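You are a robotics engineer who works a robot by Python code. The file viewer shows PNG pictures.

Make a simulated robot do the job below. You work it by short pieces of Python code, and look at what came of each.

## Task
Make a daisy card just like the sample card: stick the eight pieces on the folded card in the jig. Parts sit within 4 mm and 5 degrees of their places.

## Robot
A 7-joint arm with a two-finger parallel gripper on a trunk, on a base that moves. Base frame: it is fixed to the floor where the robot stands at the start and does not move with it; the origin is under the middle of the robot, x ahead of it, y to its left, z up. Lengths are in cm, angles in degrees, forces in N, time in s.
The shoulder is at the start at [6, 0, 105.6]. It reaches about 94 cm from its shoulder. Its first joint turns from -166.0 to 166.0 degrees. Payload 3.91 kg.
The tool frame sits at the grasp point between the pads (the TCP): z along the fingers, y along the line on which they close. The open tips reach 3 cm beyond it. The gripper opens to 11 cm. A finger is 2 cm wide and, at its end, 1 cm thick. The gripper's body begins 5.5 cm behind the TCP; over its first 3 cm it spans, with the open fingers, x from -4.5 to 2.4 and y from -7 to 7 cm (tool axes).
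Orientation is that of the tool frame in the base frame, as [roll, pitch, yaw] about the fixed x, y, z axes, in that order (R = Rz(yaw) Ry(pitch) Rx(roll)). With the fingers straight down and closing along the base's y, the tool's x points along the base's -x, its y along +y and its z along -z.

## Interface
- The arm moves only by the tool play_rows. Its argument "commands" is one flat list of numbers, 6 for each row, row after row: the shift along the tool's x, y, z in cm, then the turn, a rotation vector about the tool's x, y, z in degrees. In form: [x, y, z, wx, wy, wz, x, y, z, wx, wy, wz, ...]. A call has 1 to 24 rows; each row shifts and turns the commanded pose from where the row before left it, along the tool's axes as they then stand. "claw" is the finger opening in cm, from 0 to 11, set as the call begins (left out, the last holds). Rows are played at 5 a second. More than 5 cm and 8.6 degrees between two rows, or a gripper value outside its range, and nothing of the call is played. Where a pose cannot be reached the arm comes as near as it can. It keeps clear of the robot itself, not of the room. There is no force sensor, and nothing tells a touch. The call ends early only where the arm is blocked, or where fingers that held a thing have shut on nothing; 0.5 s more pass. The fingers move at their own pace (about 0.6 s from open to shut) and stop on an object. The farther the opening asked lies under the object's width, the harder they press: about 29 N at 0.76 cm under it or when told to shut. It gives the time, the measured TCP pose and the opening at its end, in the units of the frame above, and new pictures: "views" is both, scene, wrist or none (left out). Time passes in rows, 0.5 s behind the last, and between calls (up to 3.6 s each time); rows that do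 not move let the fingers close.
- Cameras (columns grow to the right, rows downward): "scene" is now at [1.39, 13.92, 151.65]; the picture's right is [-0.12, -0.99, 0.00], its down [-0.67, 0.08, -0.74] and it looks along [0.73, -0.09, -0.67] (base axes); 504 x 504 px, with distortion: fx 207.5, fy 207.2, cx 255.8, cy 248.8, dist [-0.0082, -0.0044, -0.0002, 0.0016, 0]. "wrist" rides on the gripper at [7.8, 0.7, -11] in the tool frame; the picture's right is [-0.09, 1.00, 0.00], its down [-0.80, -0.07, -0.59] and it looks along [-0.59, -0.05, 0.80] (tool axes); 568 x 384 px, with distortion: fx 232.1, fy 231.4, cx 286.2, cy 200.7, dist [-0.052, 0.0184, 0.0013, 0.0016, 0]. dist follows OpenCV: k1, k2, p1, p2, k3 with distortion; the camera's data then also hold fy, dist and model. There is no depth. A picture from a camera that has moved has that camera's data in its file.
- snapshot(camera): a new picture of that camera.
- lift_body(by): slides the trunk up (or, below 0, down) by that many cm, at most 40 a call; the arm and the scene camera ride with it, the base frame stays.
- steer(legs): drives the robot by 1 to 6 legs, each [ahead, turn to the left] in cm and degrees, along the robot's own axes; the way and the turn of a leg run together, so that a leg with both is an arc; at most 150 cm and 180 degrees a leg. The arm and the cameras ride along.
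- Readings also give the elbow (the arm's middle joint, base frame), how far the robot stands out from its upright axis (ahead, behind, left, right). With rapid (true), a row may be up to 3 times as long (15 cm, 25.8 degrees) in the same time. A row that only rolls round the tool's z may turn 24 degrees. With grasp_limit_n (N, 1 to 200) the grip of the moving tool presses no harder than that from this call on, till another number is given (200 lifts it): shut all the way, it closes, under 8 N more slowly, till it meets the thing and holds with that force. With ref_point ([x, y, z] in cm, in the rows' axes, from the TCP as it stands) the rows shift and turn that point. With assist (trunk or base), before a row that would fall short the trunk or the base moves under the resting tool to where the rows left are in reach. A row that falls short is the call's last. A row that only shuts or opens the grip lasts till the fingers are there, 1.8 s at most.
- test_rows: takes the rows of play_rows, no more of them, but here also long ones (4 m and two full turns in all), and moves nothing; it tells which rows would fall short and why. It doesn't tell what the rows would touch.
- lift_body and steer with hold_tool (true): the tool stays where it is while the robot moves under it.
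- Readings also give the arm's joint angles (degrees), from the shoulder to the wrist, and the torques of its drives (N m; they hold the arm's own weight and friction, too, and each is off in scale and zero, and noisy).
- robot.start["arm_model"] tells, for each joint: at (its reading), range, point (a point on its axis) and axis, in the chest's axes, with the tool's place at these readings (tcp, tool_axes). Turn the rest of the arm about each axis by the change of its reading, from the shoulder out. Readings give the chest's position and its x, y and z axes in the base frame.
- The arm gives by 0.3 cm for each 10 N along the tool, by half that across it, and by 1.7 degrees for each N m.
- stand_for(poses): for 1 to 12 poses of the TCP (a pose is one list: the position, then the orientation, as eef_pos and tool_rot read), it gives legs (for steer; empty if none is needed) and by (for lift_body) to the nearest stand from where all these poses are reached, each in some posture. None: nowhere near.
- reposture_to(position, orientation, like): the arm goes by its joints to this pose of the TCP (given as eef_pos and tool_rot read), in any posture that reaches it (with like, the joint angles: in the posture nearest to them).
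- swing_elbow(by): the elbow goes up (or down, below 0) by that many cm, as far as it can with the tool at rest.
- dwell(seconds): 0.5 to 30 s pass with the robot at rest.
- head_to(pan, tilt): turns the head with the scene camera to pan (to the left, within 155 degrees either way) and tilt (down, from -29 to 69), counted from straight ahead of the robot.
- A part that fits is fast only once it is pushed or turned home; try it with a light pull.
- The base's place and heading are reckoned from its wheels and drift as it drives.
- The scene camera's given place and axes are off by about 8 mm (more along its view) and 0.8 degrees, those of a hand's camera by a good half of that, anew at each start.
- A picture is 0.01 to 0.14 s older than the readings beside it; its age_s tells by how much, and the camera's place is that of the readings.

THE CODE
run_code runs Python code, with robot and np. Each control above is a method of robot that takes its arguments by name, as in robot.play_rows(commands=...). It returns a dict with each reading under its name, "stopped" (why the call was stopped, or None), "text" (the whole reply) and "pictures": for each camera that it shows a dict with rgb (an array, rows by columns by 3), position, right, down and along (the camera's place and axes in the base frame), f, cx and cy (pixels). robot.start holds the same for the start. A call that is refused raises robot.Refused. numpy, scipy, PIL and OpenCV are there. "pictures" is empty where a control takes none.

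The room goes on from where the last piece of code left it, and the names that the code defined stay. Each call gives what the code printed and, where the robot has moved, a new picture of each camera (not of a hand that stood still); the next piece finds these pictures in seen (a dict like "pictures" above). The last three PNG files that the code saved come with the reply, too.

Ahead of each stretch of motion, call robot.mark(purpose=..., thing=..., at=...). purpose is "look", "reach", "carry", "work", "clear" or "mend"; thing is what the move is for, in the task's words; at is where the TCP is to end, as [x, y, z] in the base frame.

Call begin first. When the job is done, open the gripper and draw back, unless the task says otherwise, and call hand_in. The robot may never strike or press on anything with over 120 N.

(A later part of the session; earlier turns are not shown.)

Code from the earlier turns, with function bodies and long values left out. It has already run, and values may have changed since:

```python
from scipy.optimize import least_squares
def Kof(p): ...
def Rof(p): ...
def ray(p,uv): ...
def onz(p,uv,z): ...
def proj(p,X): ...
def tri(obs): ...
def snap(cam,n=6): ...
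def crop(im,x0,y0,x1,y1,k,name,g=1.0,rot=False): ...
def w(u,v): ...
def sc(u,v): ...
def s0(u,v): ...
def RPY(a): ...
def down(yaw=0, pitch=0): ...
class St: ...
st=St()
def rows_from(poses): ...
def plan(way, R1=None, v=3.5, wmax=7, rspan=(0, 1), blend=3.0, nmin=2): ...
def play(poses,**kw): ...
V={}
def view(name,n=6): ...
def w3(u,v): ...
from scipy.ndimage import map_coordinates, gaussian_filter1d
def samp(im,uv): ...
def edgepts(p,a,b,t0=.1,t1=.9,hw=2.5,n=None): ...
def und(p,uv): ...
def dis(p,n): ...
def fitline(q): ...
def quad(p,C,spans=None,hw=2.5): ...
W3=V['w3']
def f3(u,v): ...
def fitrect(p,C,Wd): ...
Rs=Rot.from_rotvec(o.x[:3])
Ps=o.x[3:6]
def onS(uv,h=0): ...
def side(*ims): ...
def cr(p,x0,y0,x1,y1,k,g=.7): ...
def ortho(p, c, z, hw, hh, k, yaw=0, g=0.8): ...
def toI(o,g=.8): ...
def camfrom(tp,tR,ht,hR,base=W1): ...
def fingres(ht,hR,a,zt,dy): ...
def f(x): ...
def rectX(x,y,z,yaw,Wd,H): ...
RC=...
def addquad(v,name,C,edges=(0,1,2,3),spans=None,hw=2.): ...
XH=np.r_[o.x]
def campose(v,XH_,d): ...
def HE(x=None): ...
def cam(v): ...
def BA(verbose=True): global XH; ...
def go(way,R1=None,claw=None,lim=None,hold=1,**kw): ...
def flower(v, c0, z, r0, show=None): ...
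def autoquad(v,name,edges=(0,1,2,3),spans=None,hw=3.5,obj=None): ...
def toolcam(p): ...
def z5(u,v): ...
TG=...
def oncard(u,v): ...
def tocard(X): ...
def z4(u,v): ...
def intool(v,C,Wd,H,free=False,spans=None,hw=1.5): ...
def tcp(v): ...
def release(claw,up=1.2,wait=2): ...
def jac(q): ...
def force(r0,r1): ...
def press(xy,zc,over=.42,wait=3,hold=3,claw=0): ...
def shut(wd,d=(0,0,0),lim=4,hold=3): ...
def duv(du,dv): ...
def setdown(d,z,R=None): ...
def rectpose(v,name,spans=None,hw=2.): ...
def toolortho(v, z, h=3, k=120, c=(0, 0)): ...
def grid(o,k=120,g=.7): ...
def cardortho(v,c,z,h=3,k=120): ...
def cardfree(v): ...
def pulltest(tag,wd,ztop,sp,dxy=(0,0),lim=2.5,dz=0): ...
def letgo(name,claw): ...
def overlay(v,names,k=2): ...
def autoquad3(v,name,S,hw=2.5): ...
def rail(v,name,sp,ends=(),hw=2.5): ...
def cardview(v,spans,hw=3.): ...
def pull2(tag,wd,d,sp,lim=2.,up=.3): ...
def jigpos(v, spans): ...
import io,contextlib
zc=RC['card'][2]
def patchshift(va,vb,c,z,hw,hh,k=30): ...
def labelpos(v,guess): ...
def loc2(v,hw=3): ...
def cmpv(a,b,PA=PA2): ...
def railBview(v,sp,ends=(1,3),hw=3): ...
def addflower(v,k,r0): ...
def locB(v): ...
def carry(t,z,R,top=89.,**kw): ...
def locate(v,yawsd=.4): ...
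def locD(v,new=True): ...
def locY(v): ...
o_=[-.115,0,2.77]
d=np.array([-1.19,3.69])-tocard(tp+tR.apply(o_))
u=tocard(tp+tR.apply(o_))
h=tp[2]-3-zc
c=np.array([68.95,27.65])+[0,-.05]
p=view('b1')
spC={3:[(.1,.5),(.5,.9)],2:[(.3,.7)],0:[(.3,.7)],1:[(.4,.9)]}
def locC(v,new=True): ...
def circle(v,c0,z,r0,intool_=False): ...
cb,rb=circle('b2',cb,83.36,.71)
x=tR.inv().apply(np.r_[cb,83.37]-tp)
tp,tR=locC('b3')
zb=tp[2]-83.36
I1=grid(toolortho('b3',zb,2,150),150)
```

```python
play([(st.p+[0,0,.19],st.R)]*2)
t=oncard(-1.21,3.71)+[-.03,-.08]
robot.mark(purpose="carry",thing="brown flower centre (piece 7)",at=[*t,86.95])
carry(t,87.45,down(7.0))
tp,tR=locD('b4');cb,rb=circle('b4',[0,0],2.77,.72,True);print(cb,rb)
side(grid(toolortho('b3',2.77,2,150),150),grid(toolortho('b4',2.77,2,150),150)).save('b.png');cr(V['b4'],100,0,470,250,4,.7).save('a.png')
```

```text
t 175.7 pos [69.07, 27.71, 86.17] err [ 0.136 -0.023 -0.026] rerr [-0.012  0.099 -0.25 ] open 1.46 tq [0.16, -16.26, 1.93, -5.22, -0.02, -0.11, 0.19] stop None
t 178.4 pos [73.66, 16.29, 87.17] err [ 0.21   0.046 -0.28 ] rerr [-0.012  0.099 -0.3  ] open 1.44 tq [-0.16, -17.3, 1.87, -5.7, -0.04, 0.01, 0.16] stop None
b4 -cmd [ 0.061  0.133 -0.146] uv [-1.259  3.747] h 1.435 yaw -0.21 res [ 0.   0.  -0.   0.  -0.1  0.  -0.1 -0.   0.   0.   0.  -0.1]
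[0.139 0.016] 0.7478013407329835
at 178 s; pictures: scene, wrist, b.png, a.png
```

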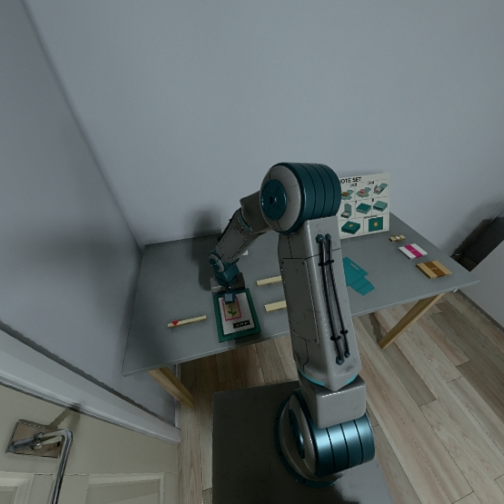

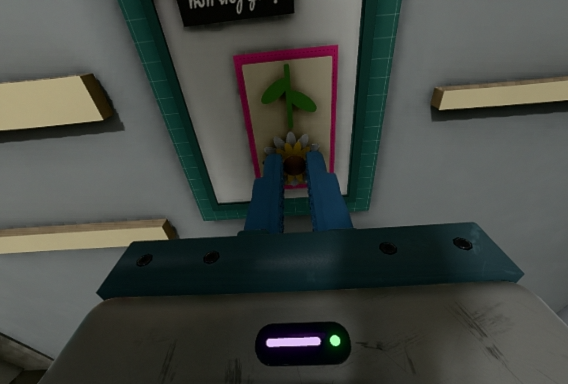

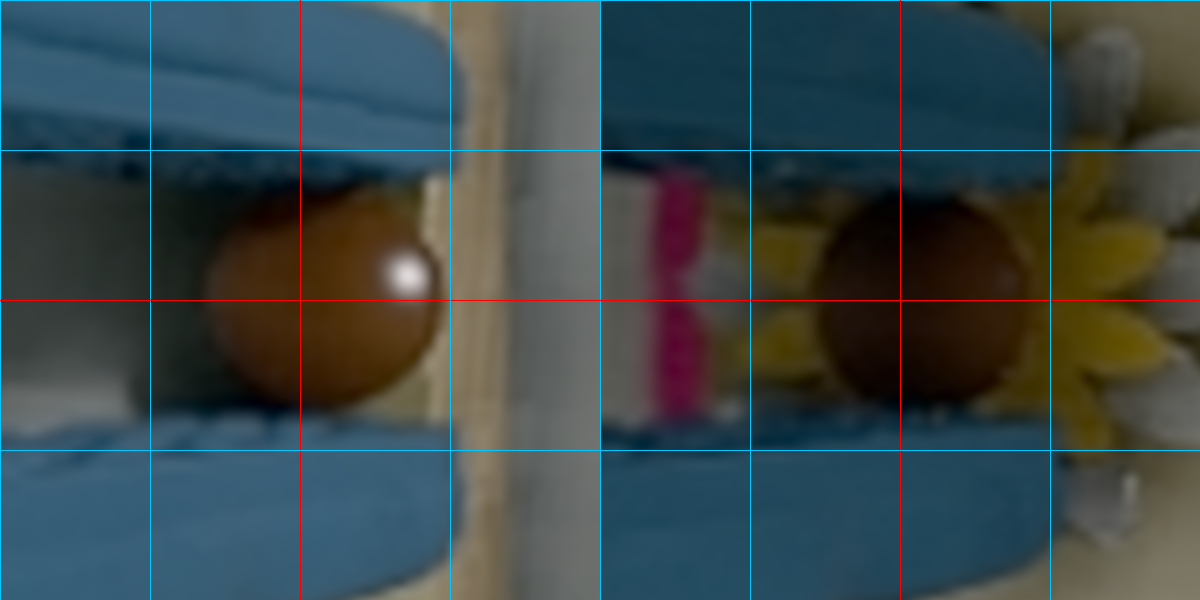

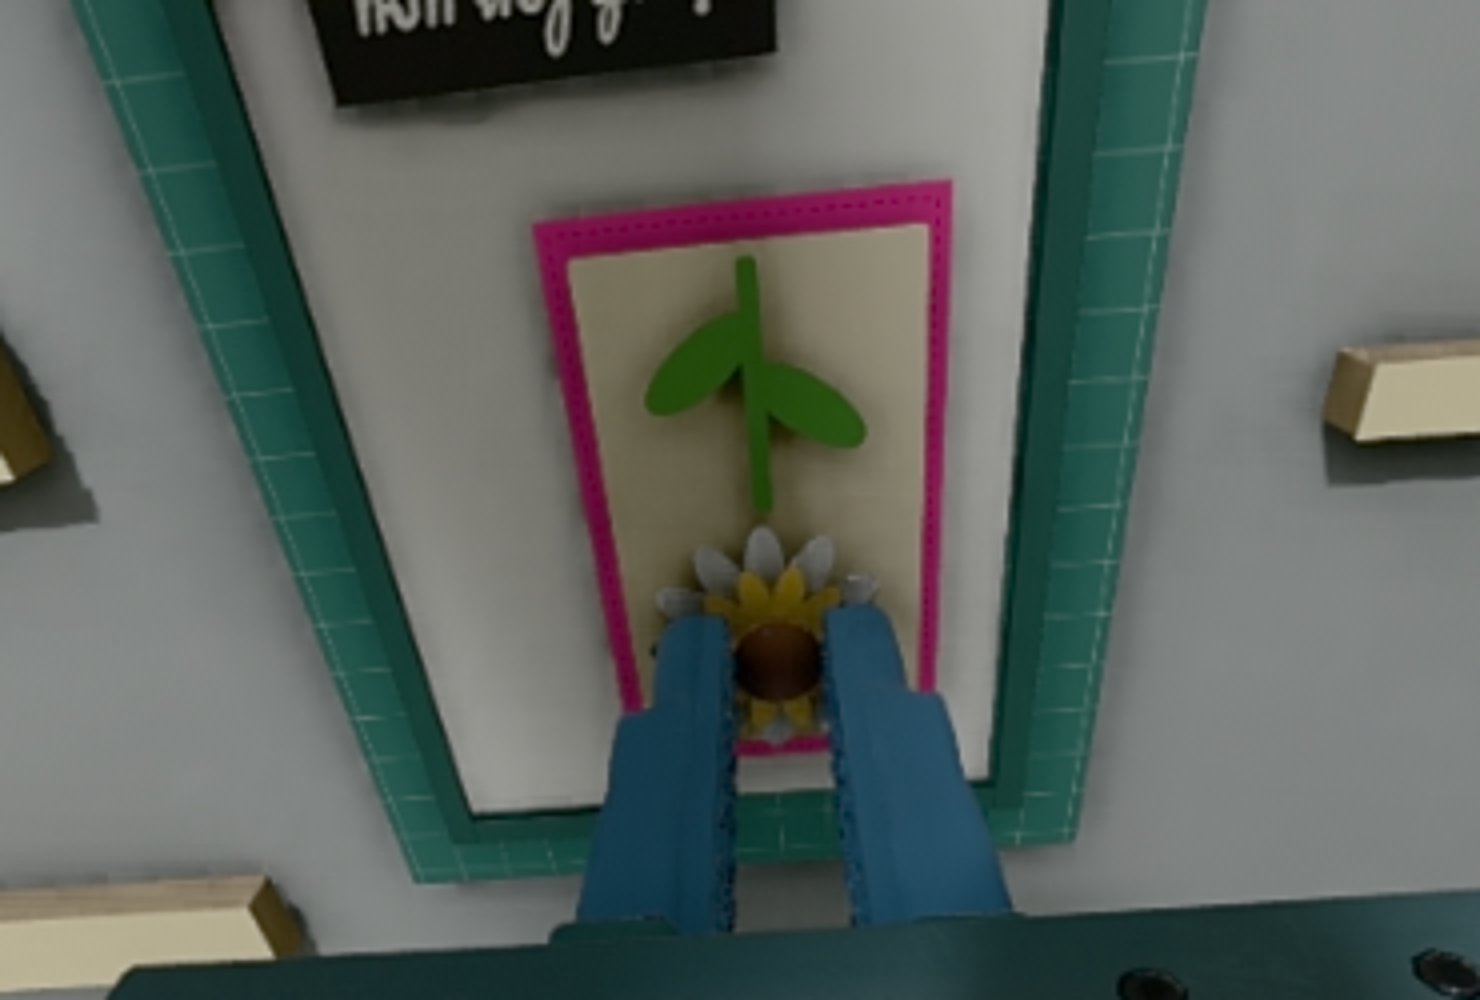

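```python
o_=[.13,0,2.79]
d=np.array([-1.21,3.70])-tocard(tp+tR.apply(o_));print(d)
setdown(duv(*d),st.p[2]-(tp[2]-3-zc-1.07))
tp,tR=locD('b5');u=tocard(tp+tR.apply(o_));h=tp[2]-3-zc;print(u,h)
if np.linalg.norm(u-[-1.21,3.7])<.13 and h<1.17:
    robot.mark(purpose="clear",thing="brown flower centre (piece 7)",at=list(st.p+[0,0,1.2]))
    release(2.3,up=1.2)
    tp,tR=locD('b6');grid(cardortho('b6',TG['white'],zc+1.25)).save('b.png')
    cb,rb=circle('b6',oncard(*u),zc+1.25,.74);print(tocard(cb),rb)
```

```text
[0.051 0.084]
t 179.5 pos [73.48, 16.24, 86.94] err [-0.059  0.036 -0.145] rerr [-0.012  0.099 -0.3  ] open 1.44 tq [0.32, -17.25, 2.25, -5.84, 0.11, 0.08, 0.11] stop None
b5 -cmd [ 0.042  0.055 -0.057] uv [-1.133  3.803] h 1.159 yaw -0.2 res [-0.1 -0.   0.   0.   0.3 -0.2 -0.1 -0.  -0.   0.   0.1 -0. ]
[-1.133  3.671] 1.1589482352018763
t 180.9 pos [73.38, 16.21, 88.27] err [-0.159  0.006 -0.015] rerr [-0.  -0.  -0.3] open 2.36 tq [0.05, -16.12, 2.23, -5.87, 0.1, 0.09, 0.1] stop None
b6 -cmd [-0.032 -0.011 -0.075] uv [-1.077  3.721] h 2.341 yaw -0.2 res [-0.  -0.  -0.   0.   0.1 -0.  -0.1  0.  -0.   0.   0.1 -0. ]
[-1.142  3.653] 0.7607501495181814
at 181 s; pictures: scene, wrist, b.png
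```

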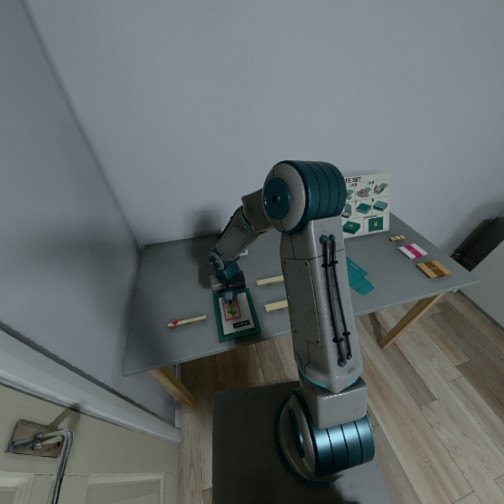

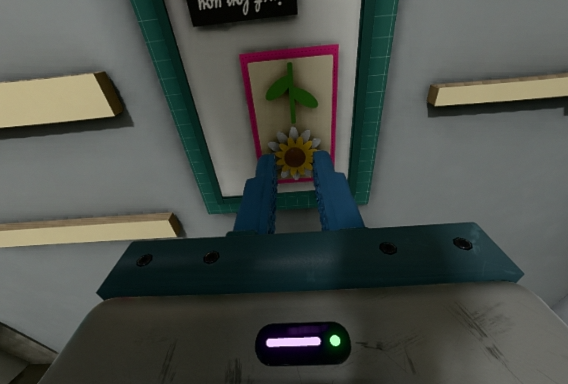

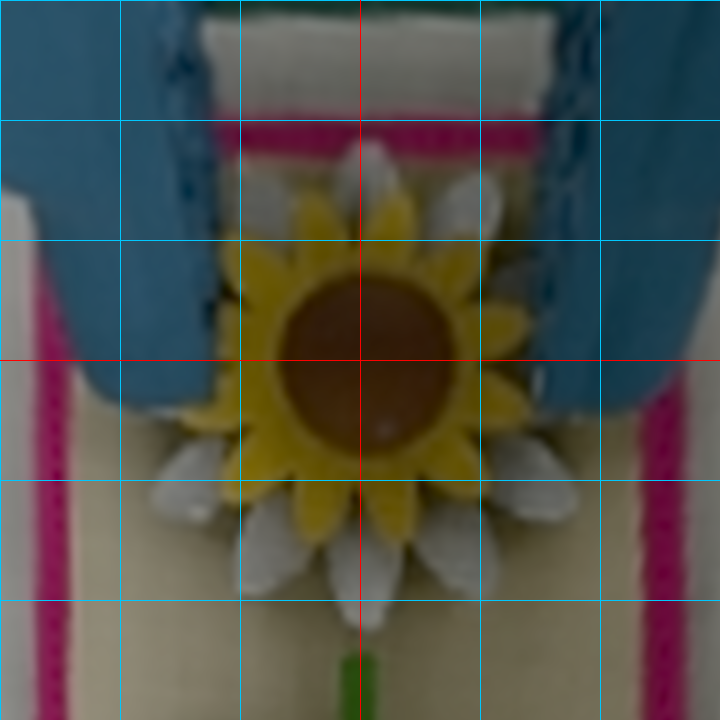

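```python
robot.mark(purpose="work",thing="press the brown centre home and check the flower stack with a light pull",at=[*st.p[:2],87.25])
press(st.p[:2]+duv(-.05,-.07)[:2],87.3,over=1.2,wait=2,hold=12)
tp,tR=locD('b7');zt=tp[2]
xy=st.p[:2].copy()
play([(np.r_[xy,z],st.R) for z in (zt-.6,zt,zt+.5)])
play([(np.r_[xy,z],st.R) for z in (zt+.55,zt+.55,zt+.35,87.2,87.05,87.03,87.03)],claw=2.3)
tp,tR=locD('b8');cb,rb=circle('b8',cb,zc+1.25,.74);print(tocard(cb),rb)
cr(V['b8'],100,0,470,250,4,.7).save('a.png')
grid(ortho(cam('b8'),oncard(0,2),zc,8,8,60,RC['card'][3]),600,.55).save('b.png')
```

```text
t 184.9 pos [73.34, 16.25, 87.33] err [-0.124  0.005  1.23 ] rerr [-0.062 -0.31   0.1  ] open 0.01 tq [0.02, -4.9, 0.66, -0.78, 0.05, -0.64, 0.07] stop None
force [  1.282   1.106 -28.008]
b7 -cmd [-0.137  0.046  1.279] uv [-1.196  3.554] h 1.51 yaw 0.16 res [ 0.   0.   0.   0.  -0.3  0.1  0.  -0.   0.1  0.   0.  -0.1]
t 185.9 pos [73.5, 16.18, 87.98] err [ 0.036 -0.065  0.101] rerr [-0.211  0.075 -0.1  ] open 0.01 tq [0.51, -16.0, 2.23, -5.89, 0.08, 0.01, 0.1] stop None
t 187.6 pos [73.59, 16.35, 86.73] err [ 0.126  0.105 -0.3  ] rerr [-0.211  0.075 -0.1  ] open 2.31 tq [0.06, -17.1, 2.05, -5.69, -0.01, 0.01, 0.14] stop None
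b8 -cmd [-0.003  0.038 -0.111] uv [-1.172  3.686] h 1.051 yaw 0.1 res [-0.1 -0.  -0.   0.1  0.1 -0.   0.   0.  -0.  -0.   0.1 -0.1]
[-1.154  3.654] 0.7553642481179959
at 188 s; pictures: scene, wrist, a.png, b.png
```

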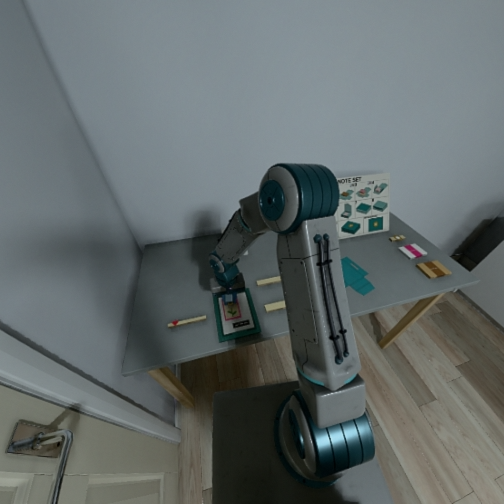

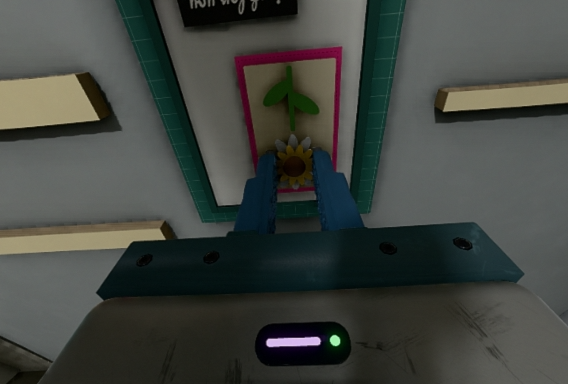

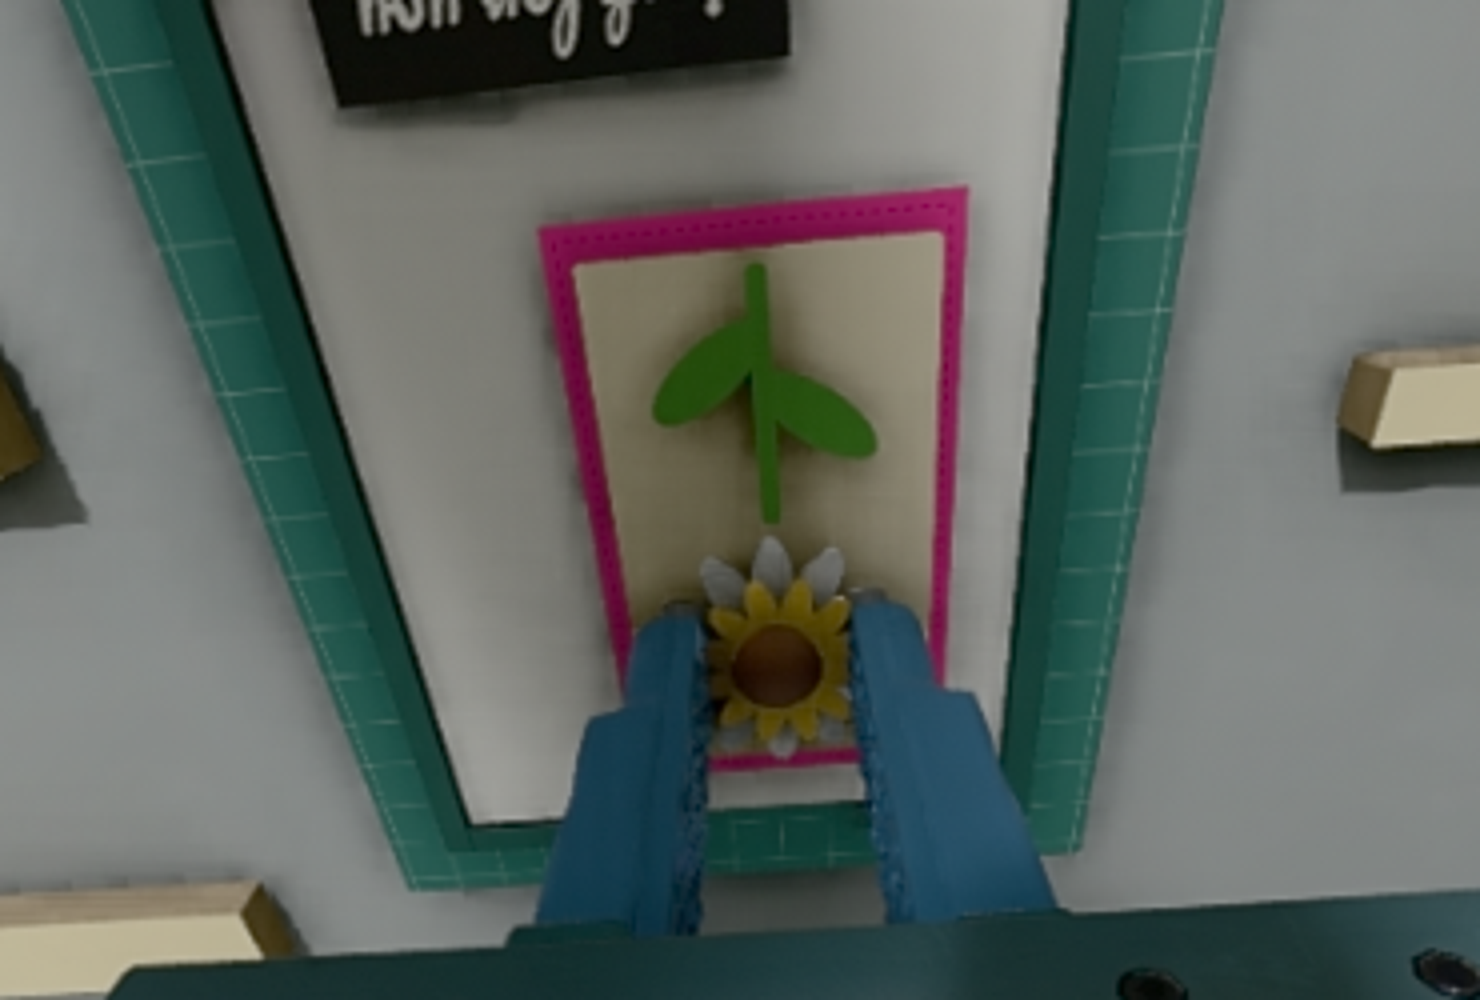

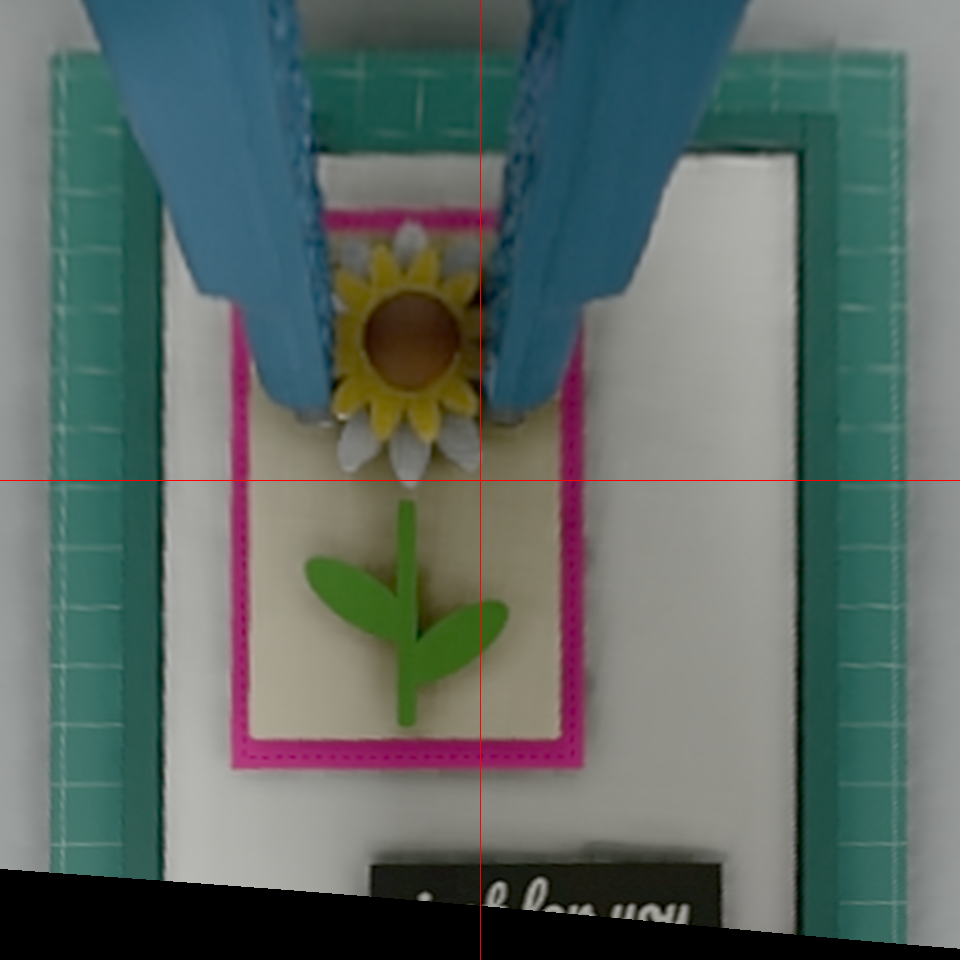

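```python
q=st.p+[0,0,.08]
play([(q,st.R)]*6,claw=.7,grasp_limit_n=1)
locD('b9')
PA3={'jigL':((-6.6,0),zc-.2,.9,2.5),'jigR':((6.6,0),zc-.2,.9,2.5),'mat':((.9,-2.4),zc+.35,1.2,.8),'stem':((-1.2,0),zc+.74,1.8,1.5),'white':((-1.15,1.95),zc+.76,1.2,.35),'yel':((-1.2,2.6),zc+1.,.8,.3),'dome':((-1.15,3.65),zc+1.25,.6,.9)}
cmpv('b8','b9',PA3)
play([(q+[0,0,z],st.R) for z in (.06,.12,.18,.24,.24)])
locD('b10');cardfree('b9');cardfree('b10');cmpv('b9','b10',PA3)
cr(V['b9'],100,0,470,250,4,.7).save('a.png');cr(V['b10'],100,0,470,250,4,.7).save('b.png')
```

```text
t 189.8 pos [73.43, 16.37, 87.03] err [-0.034  0.125 -0.08 ] rerr [-0.211  0.075 -0.1  ] open 1.46 tq [0.43, -16.58, 2.21, -5.77, 0.05, 0.11, 0.09] stop None
b9 -cmd [-0.08   0.007 -0.064] uv [-1.15   3.607] h 1.178 yaw 0.07 res [ 0.   0.   0.   0.  -0.3  0.1  0.  -0.  -0.   0.   0.  -0.1]
b8 b9 jigL [-0.008  0.001] jigR [ 0.008 -0.001] mat [0.038 0.027] stem [0.031 0.031] white [0.043 0.029] yel [0.045 0.014] dome [0.046 0.037] tcp vs jig [ 0.054 -0.055]
t 190.9 pos [73.46, 16.31, 87.24] err [-0.004  0.065 -0.11 ] rerr [-0.211  0.075 -0.1  ] open 1.46 tq [0.5, -17.3, 2.4, -5.86, 0.14, 0.15, 0.05] stop None
b10 -cmd [-0.09   0.007 -0.279] uv [-1.151  3.596] h 1.203 yaw 0.05 res [-0.3 -0.1 -0.   0.1  0.3  0.4  0.  -0.  -0.1 -0.2  0.2  0. ]
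b9 free: tip above card 1.087 uv [-1.336  3.672] tilt/yaw [-1.815 -0.236  0.002] res [ 0. -0. -0.  0. -0.  0.  0. -0. -0.  0.] read z 87.0
b10 free: tip above card 1.17 uv [-1.197  3.631] tilt/yaw [-0.523  0.405 -0.06 ] res [ 0. -0. -0.  0. -0.  0.  0.  0. -0.  0.] read z 87.22
b9 b10 jigL [0.086 0.005] jigR [-0.086 -0.005] mat [-0.023  0.062] stem [-0.017  0.057] white [-0.021  0.077] yel [-0.02   0.055] dome [-0.021  0.077] tcp vs jig [-0.022  0.061]
at 191 s; pictures: scene, wrist, a.png, b.png
```

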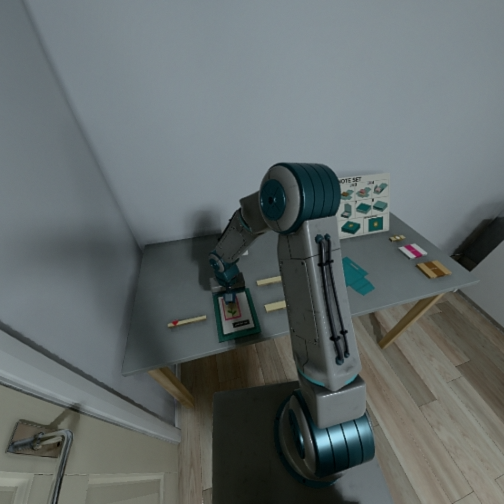

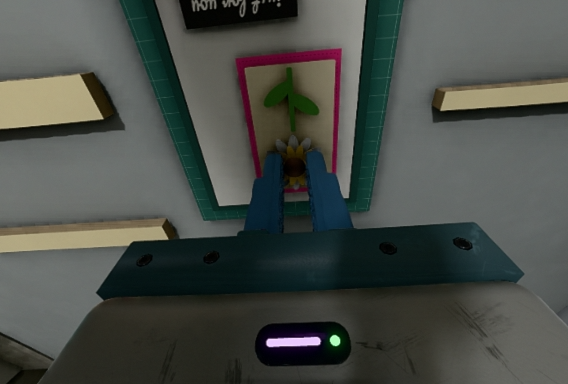

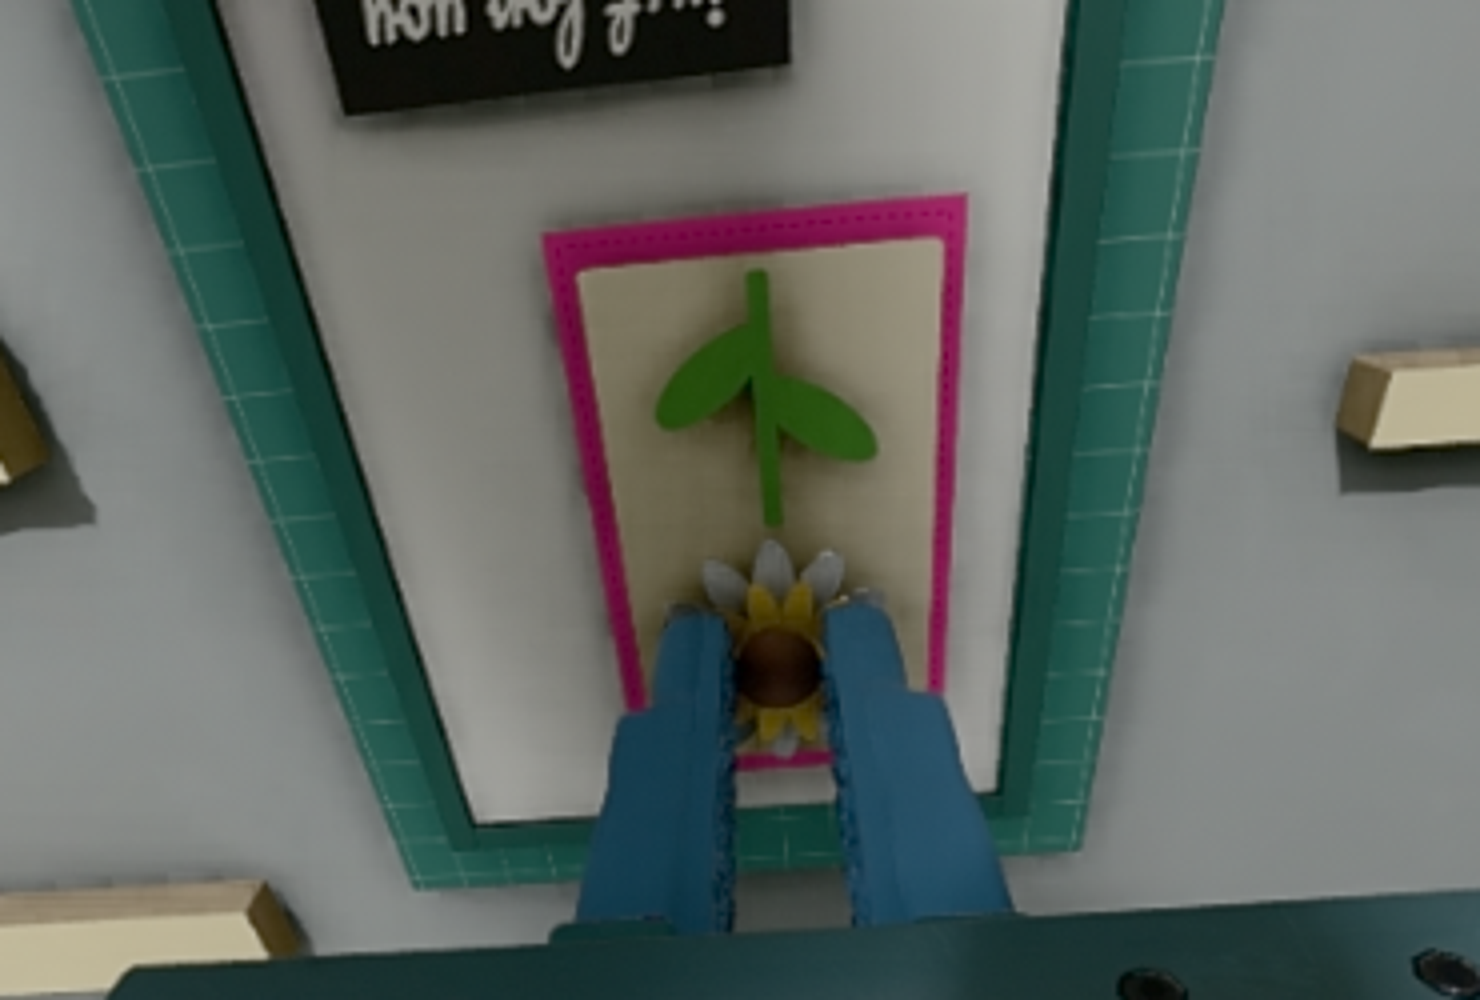

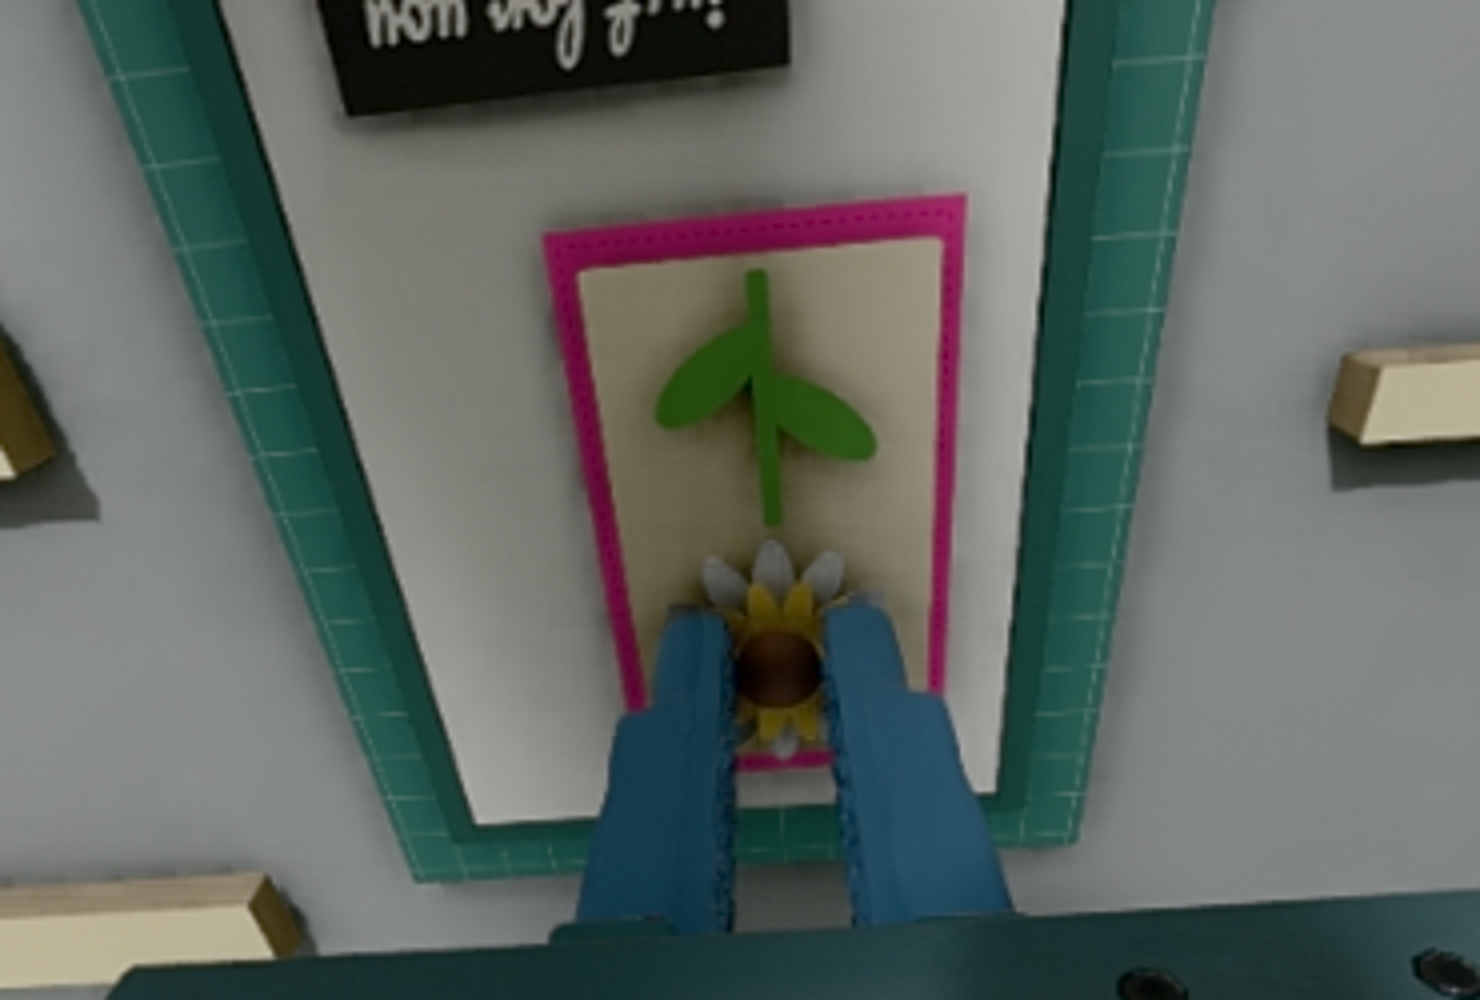

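```python
robot.mark(purpose="clear",thing="brown flower centre (piece 7)",at=list(st.p+[0,0,1.]))
play([(st.p+[0,0,z],st.R) for z in (-.08,-.15,-.21,-.21)])
locD('b11');cmpv('b9','b11',PA3)
play([(st.p.copy(),st.R)]*3+[(st.p+[0,0,z],st.R) for z in (.4,1.1)],claw=2.3)
c=oncard(-21.08,.78)+[-.03,-.05]
robot.mark(purpose="reach",thing="red heart (piece 8)",at=[*c,86.18])
go([[*st.p[:2],89.4],[*c,89.4],[*c,86.95]],down(7.05),claw=3.3,lim=30,v=3.5,blend=2)
p=view('h1');cr(p,0,0,568,250,3,.8).save('a.png')
grid(ortho(cam('h1'),[68.4,32],83.05,8,2.5,90,6.85),90).save('b.png')
```

```text
t 191.8 pos [73.54, 16.32, 87.06] err [ 0.076  0.075 -0.08 ] rerr [-0.211  0.075 -0.1  ] open 1.46 tq [0.46, -16.62, 2.11, -5.78, 0.01, 0.06, 0.14] stop None
b11 -cmd [-0.085  0.006 -0.081] uv [-1.15   3.601] h 1.191 yaw -0.09 res [-0.2 -0.1  0.   0.1  0.1  0.3  0.1 -0.  -0.1 -0.2  0.1 -0. ]
b9 b11 jigL [0.021 0.023] jigR [-0.021 -0.023] mat [ 0.006 -0.015] stem [ 0.009 -0.018] white [0.007 0.   ] yel [ 0.003 -0.025] dome [ 0.006 -0.005] tcp vs jig [ 0.008 -0.016]
t 193.5 pos [73.5, 16.27, 88.06] err [ 0.036  0.025 -0.18 ] rerr [-0.211  0.075 -0.1  ] open 2.26 tq [0.16, -16.28, 2.17, -6.25, 0.07, 0.07, 0.07] stop None
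t 196.1 pos [68.4, 35.82, 86.74] err [ 0.234  0.168 -0.21 ] rerr [-0.211  0.075 -0.15 ] open 3.29 tq [0.79, -19.65, 2.67, -6.03, 0.06, -0.01, 0.09] stop None
at 196 s; pictures: scene, wrist, a.png, b.png
```

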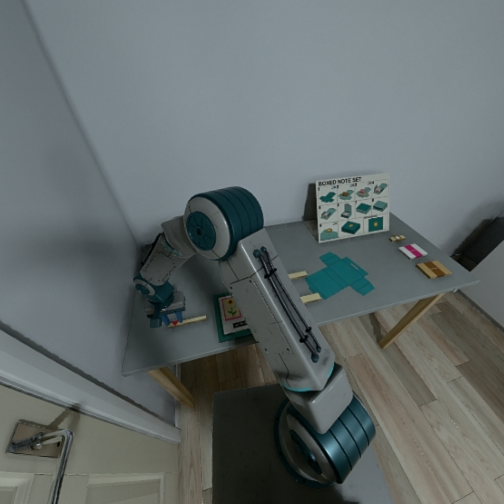

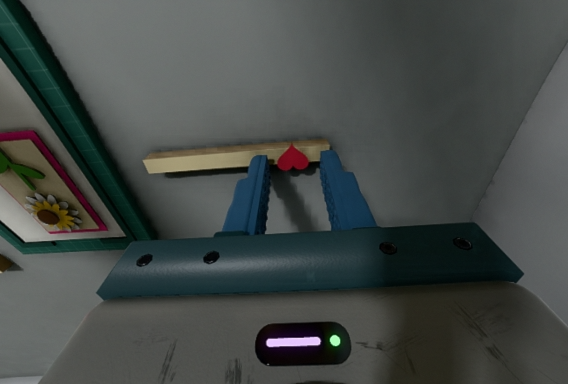

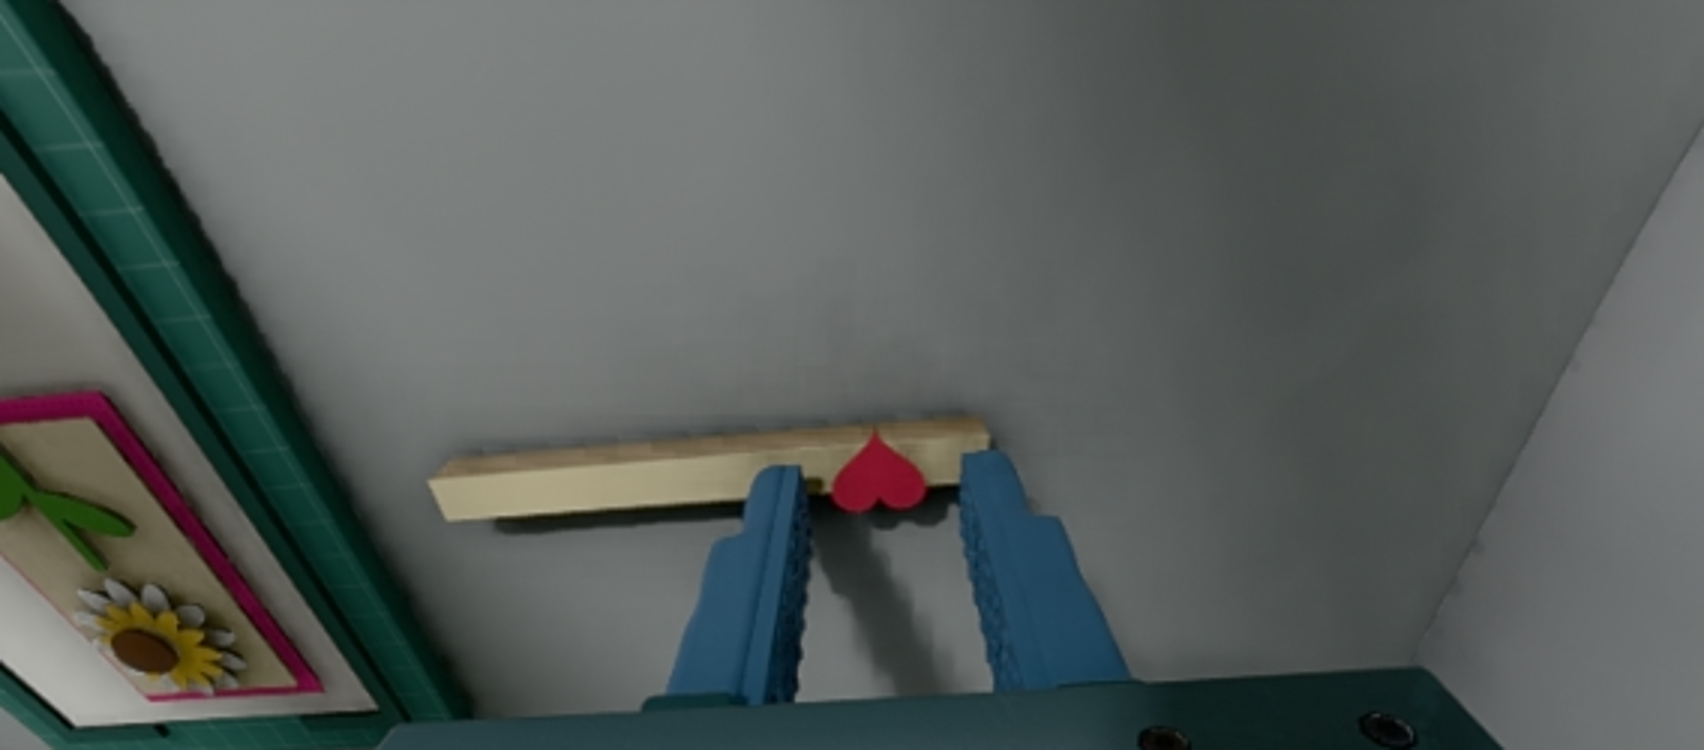

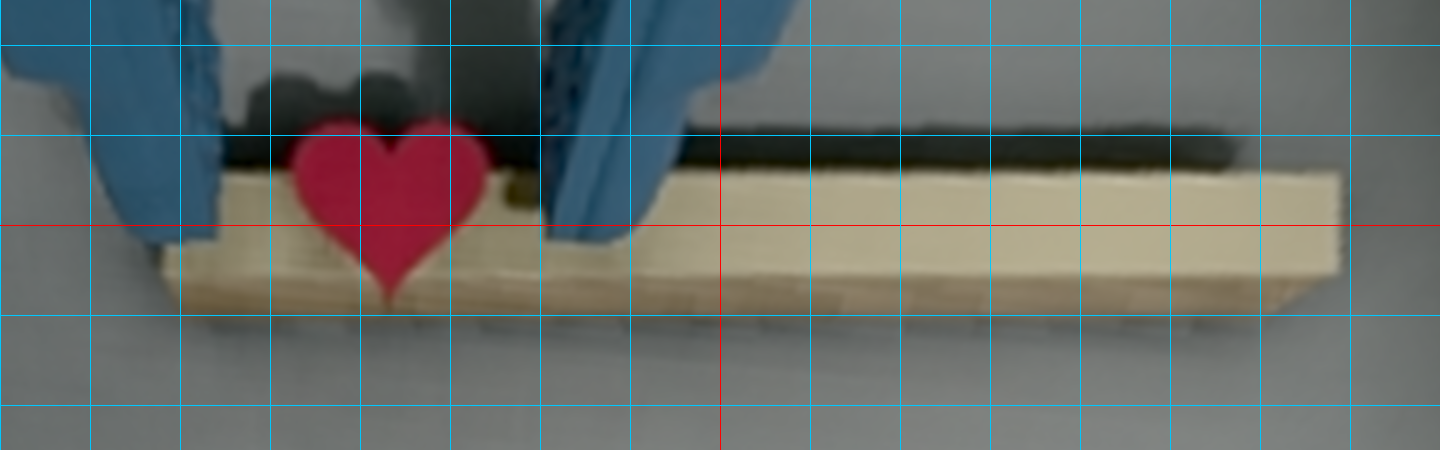

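```python
from scipy.ndimage import gaussian_filter as gf
def heartfit(o,k,h):
    m=(o[...,0]-o[...,1])/(o[...,0]+o[...,1]+10);m=np.clip((m-.15)/(.75*m.max()-.15),0,1);g=(np.arange(o.shape[0])+.5)/k-h;U,W=np.meshgrid(g,-g)
    m[U**2+W**2>1.6**2]=0
    c=np.array([(m*U).sum(),(m*W).sum()])/m.sum()
    def asym(a):
        n=np.array([np.cos(np.radians(a)),np.sin(np.radians(a))]);d=(U-c[0])*n[0]+(W-c[1])*n[1];U2=U-2*d*n[0];W2=W-2*d*n[1]
        return ((map_coordinates(m,[(h-W2)*k-.5,(U2+h)*k-.5],order=1)-m)**2).sum()
    A=np.arange(-20,20,.25);a=A[np.argmin([asym(x) for x in A])]
    return c,a,m.sum()/k/k
g=(np.arange(240)+.5)/60-2;U_,W_=np.meshgrid(g+3.5,5.3-g)
o=samp(W3['avg'],proj(W3,Rs.apply(np.c_[U_.ravel(),W_.ravel(),np.full(U_.size,.26)])+Ps).reshape(240,240,2))
c,a,ar=heartfit(o,60,2);TG['heartC']=c+[3.5,5.3];print('sample heart centroid',TG['heartC'],a,ar)
RC['railC']=np.r_[oncard(-17.08,.55),83.05,6.86,13.06,1.14]
def locH(v,new=True):
    if new:view(v)
    for hw in (4,2):
        autoquad3(v,'railC',{0:[(.45,.97)],1:[(.15,.85)],2:[(.03,.5)]},hw);autoquad3(v,'magP',{3:[(.05,.9)],0:[(.05,.3)]},hw)
        with contextlib.redirect_stdout(io.StringIO()):locate(v,.1)
    tp,tR=locate(v,.1);c,a,ar=heartfit(cardortho(v,(-21.05,.75),83.37,2,60),60,2);X=np.r_[oncard(*(c+[-21.05,.75])),83.37];x=tR.inv().apply(X-tp);print('heart',tocard(X),a,ar,'in tool',x);return x
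x=locH('h1',False)
dz=np.clip(x[2]-2.80,.55,.75)
go([st.p+st.R.apply([x[0]*.5,x[1]*.8,dz])],v=.45)
x=locH('h2');grid(toolortho('h2',x[2],2.5,120),120).save('b.png')
```

```text
sample heart centroid [3.465 5.4  ] 0.0 2.2574397106894772
h1 -cmd [0.059 0.345 0.106] uv [-21.369   0.844] h 1.188 yaw 0.02 res [ 0.   0.   0.3  0.3  0.1  0.2  0.9  0.1 -0.   0.1]
heart [-21.264   0.815] 0.0 2.9293901770511193 in tool [ 0.029 -0.088  3.687]
t 196.7 pos [68.39, 35.58, 86.2] err [ 0.23 -0.    0.  ] rerr [-0.099 -0.012 -0.15 ] open 3.29 tq [0.77, -18.24, 2.19, -5.03, 0.07, 0.36, 0.09] stop None
h2 -cmd [0.095 0.235 0.174] uv [-21.186   0.852] h 0.506 yaw 0.12 res [ 0.2 -0.1  0.3  0.3  0.2  0.3  0.5  0.3 -0.3  1.4]
heart [-21.2     0.794] -0.25 2.890120180247633 in tool [0.062 0.024 3.004]
at 197 s; pictures: scene, wrist, b.png
```

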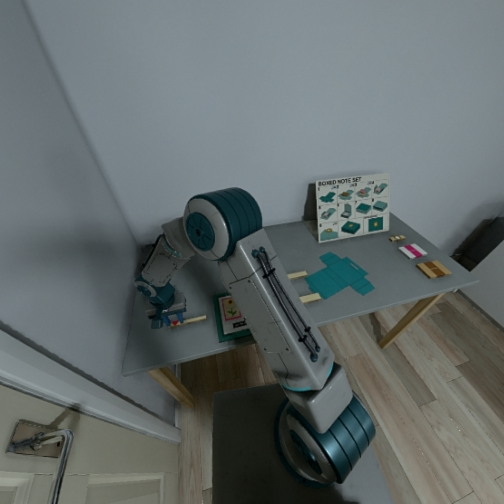

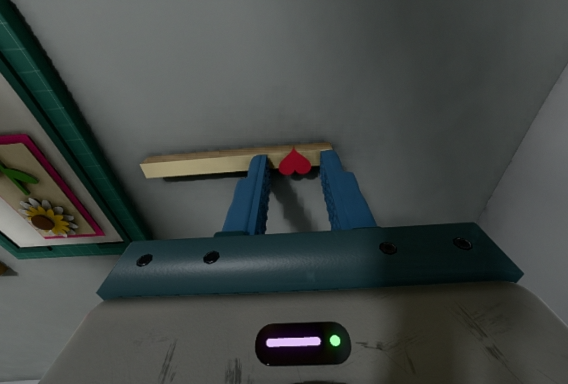

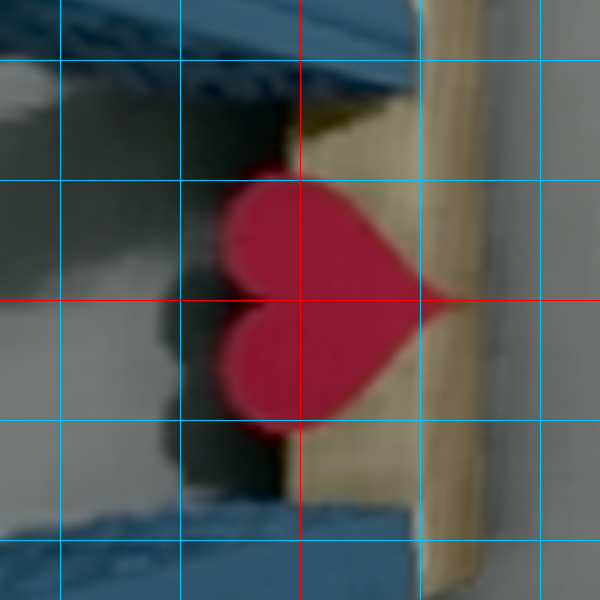

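```python
ims=[]
for v,cy in (('b3',4),('h2',-4)):
    cc=toolcam(V[v]);k=100;gy,gx=np.meshgrid((np.arange(1500)+.5)/k-7.5+cy,(np.arange(330)+.5)/k-1.3)
    o=samp(cc['avg'],proj(cc,np.c_[gx.ravel(),gy.ravel(),np.full(gx.size,3.1)]).reshape(*gx.shape,2));ims.append(o)
    c,a,ar=heartfit(toolortho(v,2.78,2,60,(0,8 if v=='b3' else 0)),60,2);print(v,c,ar,campose(v,XH,np.zeros(6))[0])
toI(np.vstack(ims)).save('a.png')
```

```text
b3 [-0.049  0.086] 2.708718733675192 [69.064 27.698 86.179]
h2 [ 0.182 -0.026] 2.794798264238888 [68.371 35.641 86.17 ]
at 197 s; pictures: a.png
```

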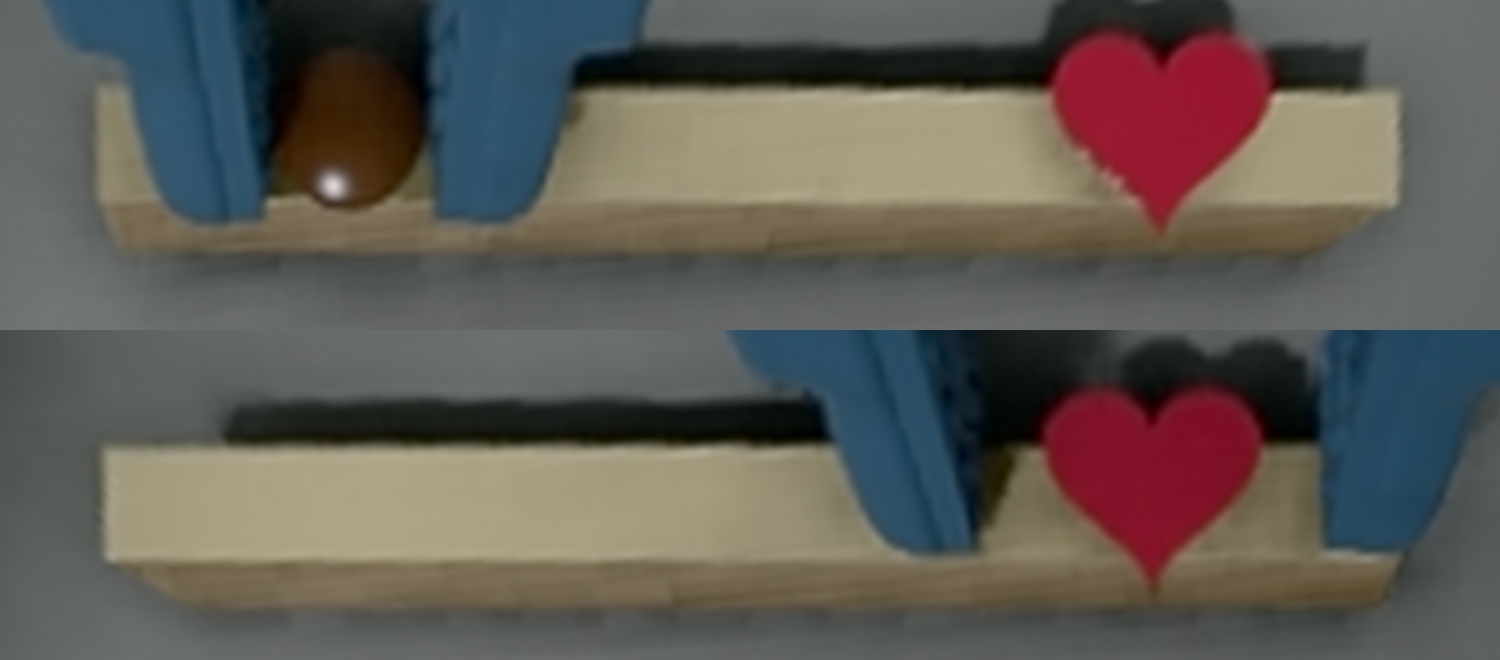

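```python
r=shut(2.15,[0,0,0],lim=7,hold=4)
assert 1.9<r['opening']<2.3
t=oncard(3.49,5.40+.17)+[-.03,-.1]
robot.mark(purpose="carry",thing="red heart (piece 8)",at=[*t,86.0])
carry(t,86.55,down(7.05),top=89.4)
p=view('h3');cr(p,100,0,470,250,4,.7).save('a.png')
spH={1:[(.4,.6),(.6,.78)],3:[(.03,.3),(.3,.6)],2:[(.5,.7)]}
def locE(v,new=True):
    if new:view(v)
    for hw in (4,2):
        cardview(v,spH,hw);autoquad3(v,'magP',{0:[(.05,.95)]},hw)
        with contextlib.redirect_stdout(io.StringIO()):locate(v)
    return locate(v)
tp,tR=locE('h3',False)
c,a,ar=heartfit(np.rot90(toolortho('h3',2.8,2,60),-1),60,2);print(c,a,ar)
grid(np.rot90(toolortho('h3',2.8,2.5,120),-1)).save('b.png')
```

```text
t 198.5 pos [68.36, 35.59, 86.2] err [0.2  0.01 0.  ] rerr [ 0.024 -0.199 -0.15 ] open 2.08 tq [0.72, -17.83, 2.14, -5.08, 0.01, 0.38, 0.15] stop None
t 202.4 pos [75.94, 11.89, 86.47] err [ 0.082  0.11  -0.08 ] rerr [ 0.012 -0.099 -0.15 ] open 2.08 tq [0.0, -17.73, 1.96, -5.46, 0.02, 0.05, 0.14] stop None
h3 -cmd [-0.029  0.043 -0.079] uv [3.539 5.504] h 0.603 yaw -0.1 res [-0.   0.  -0.1  0.1  0.1  0.   0.  -0.1 -0.   0.  -0.1  0. ]
[-0.006 -0.214] 0.5 2.731204793303714
at 202 s; pictures: scene, wrist, a.png, b.png
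```

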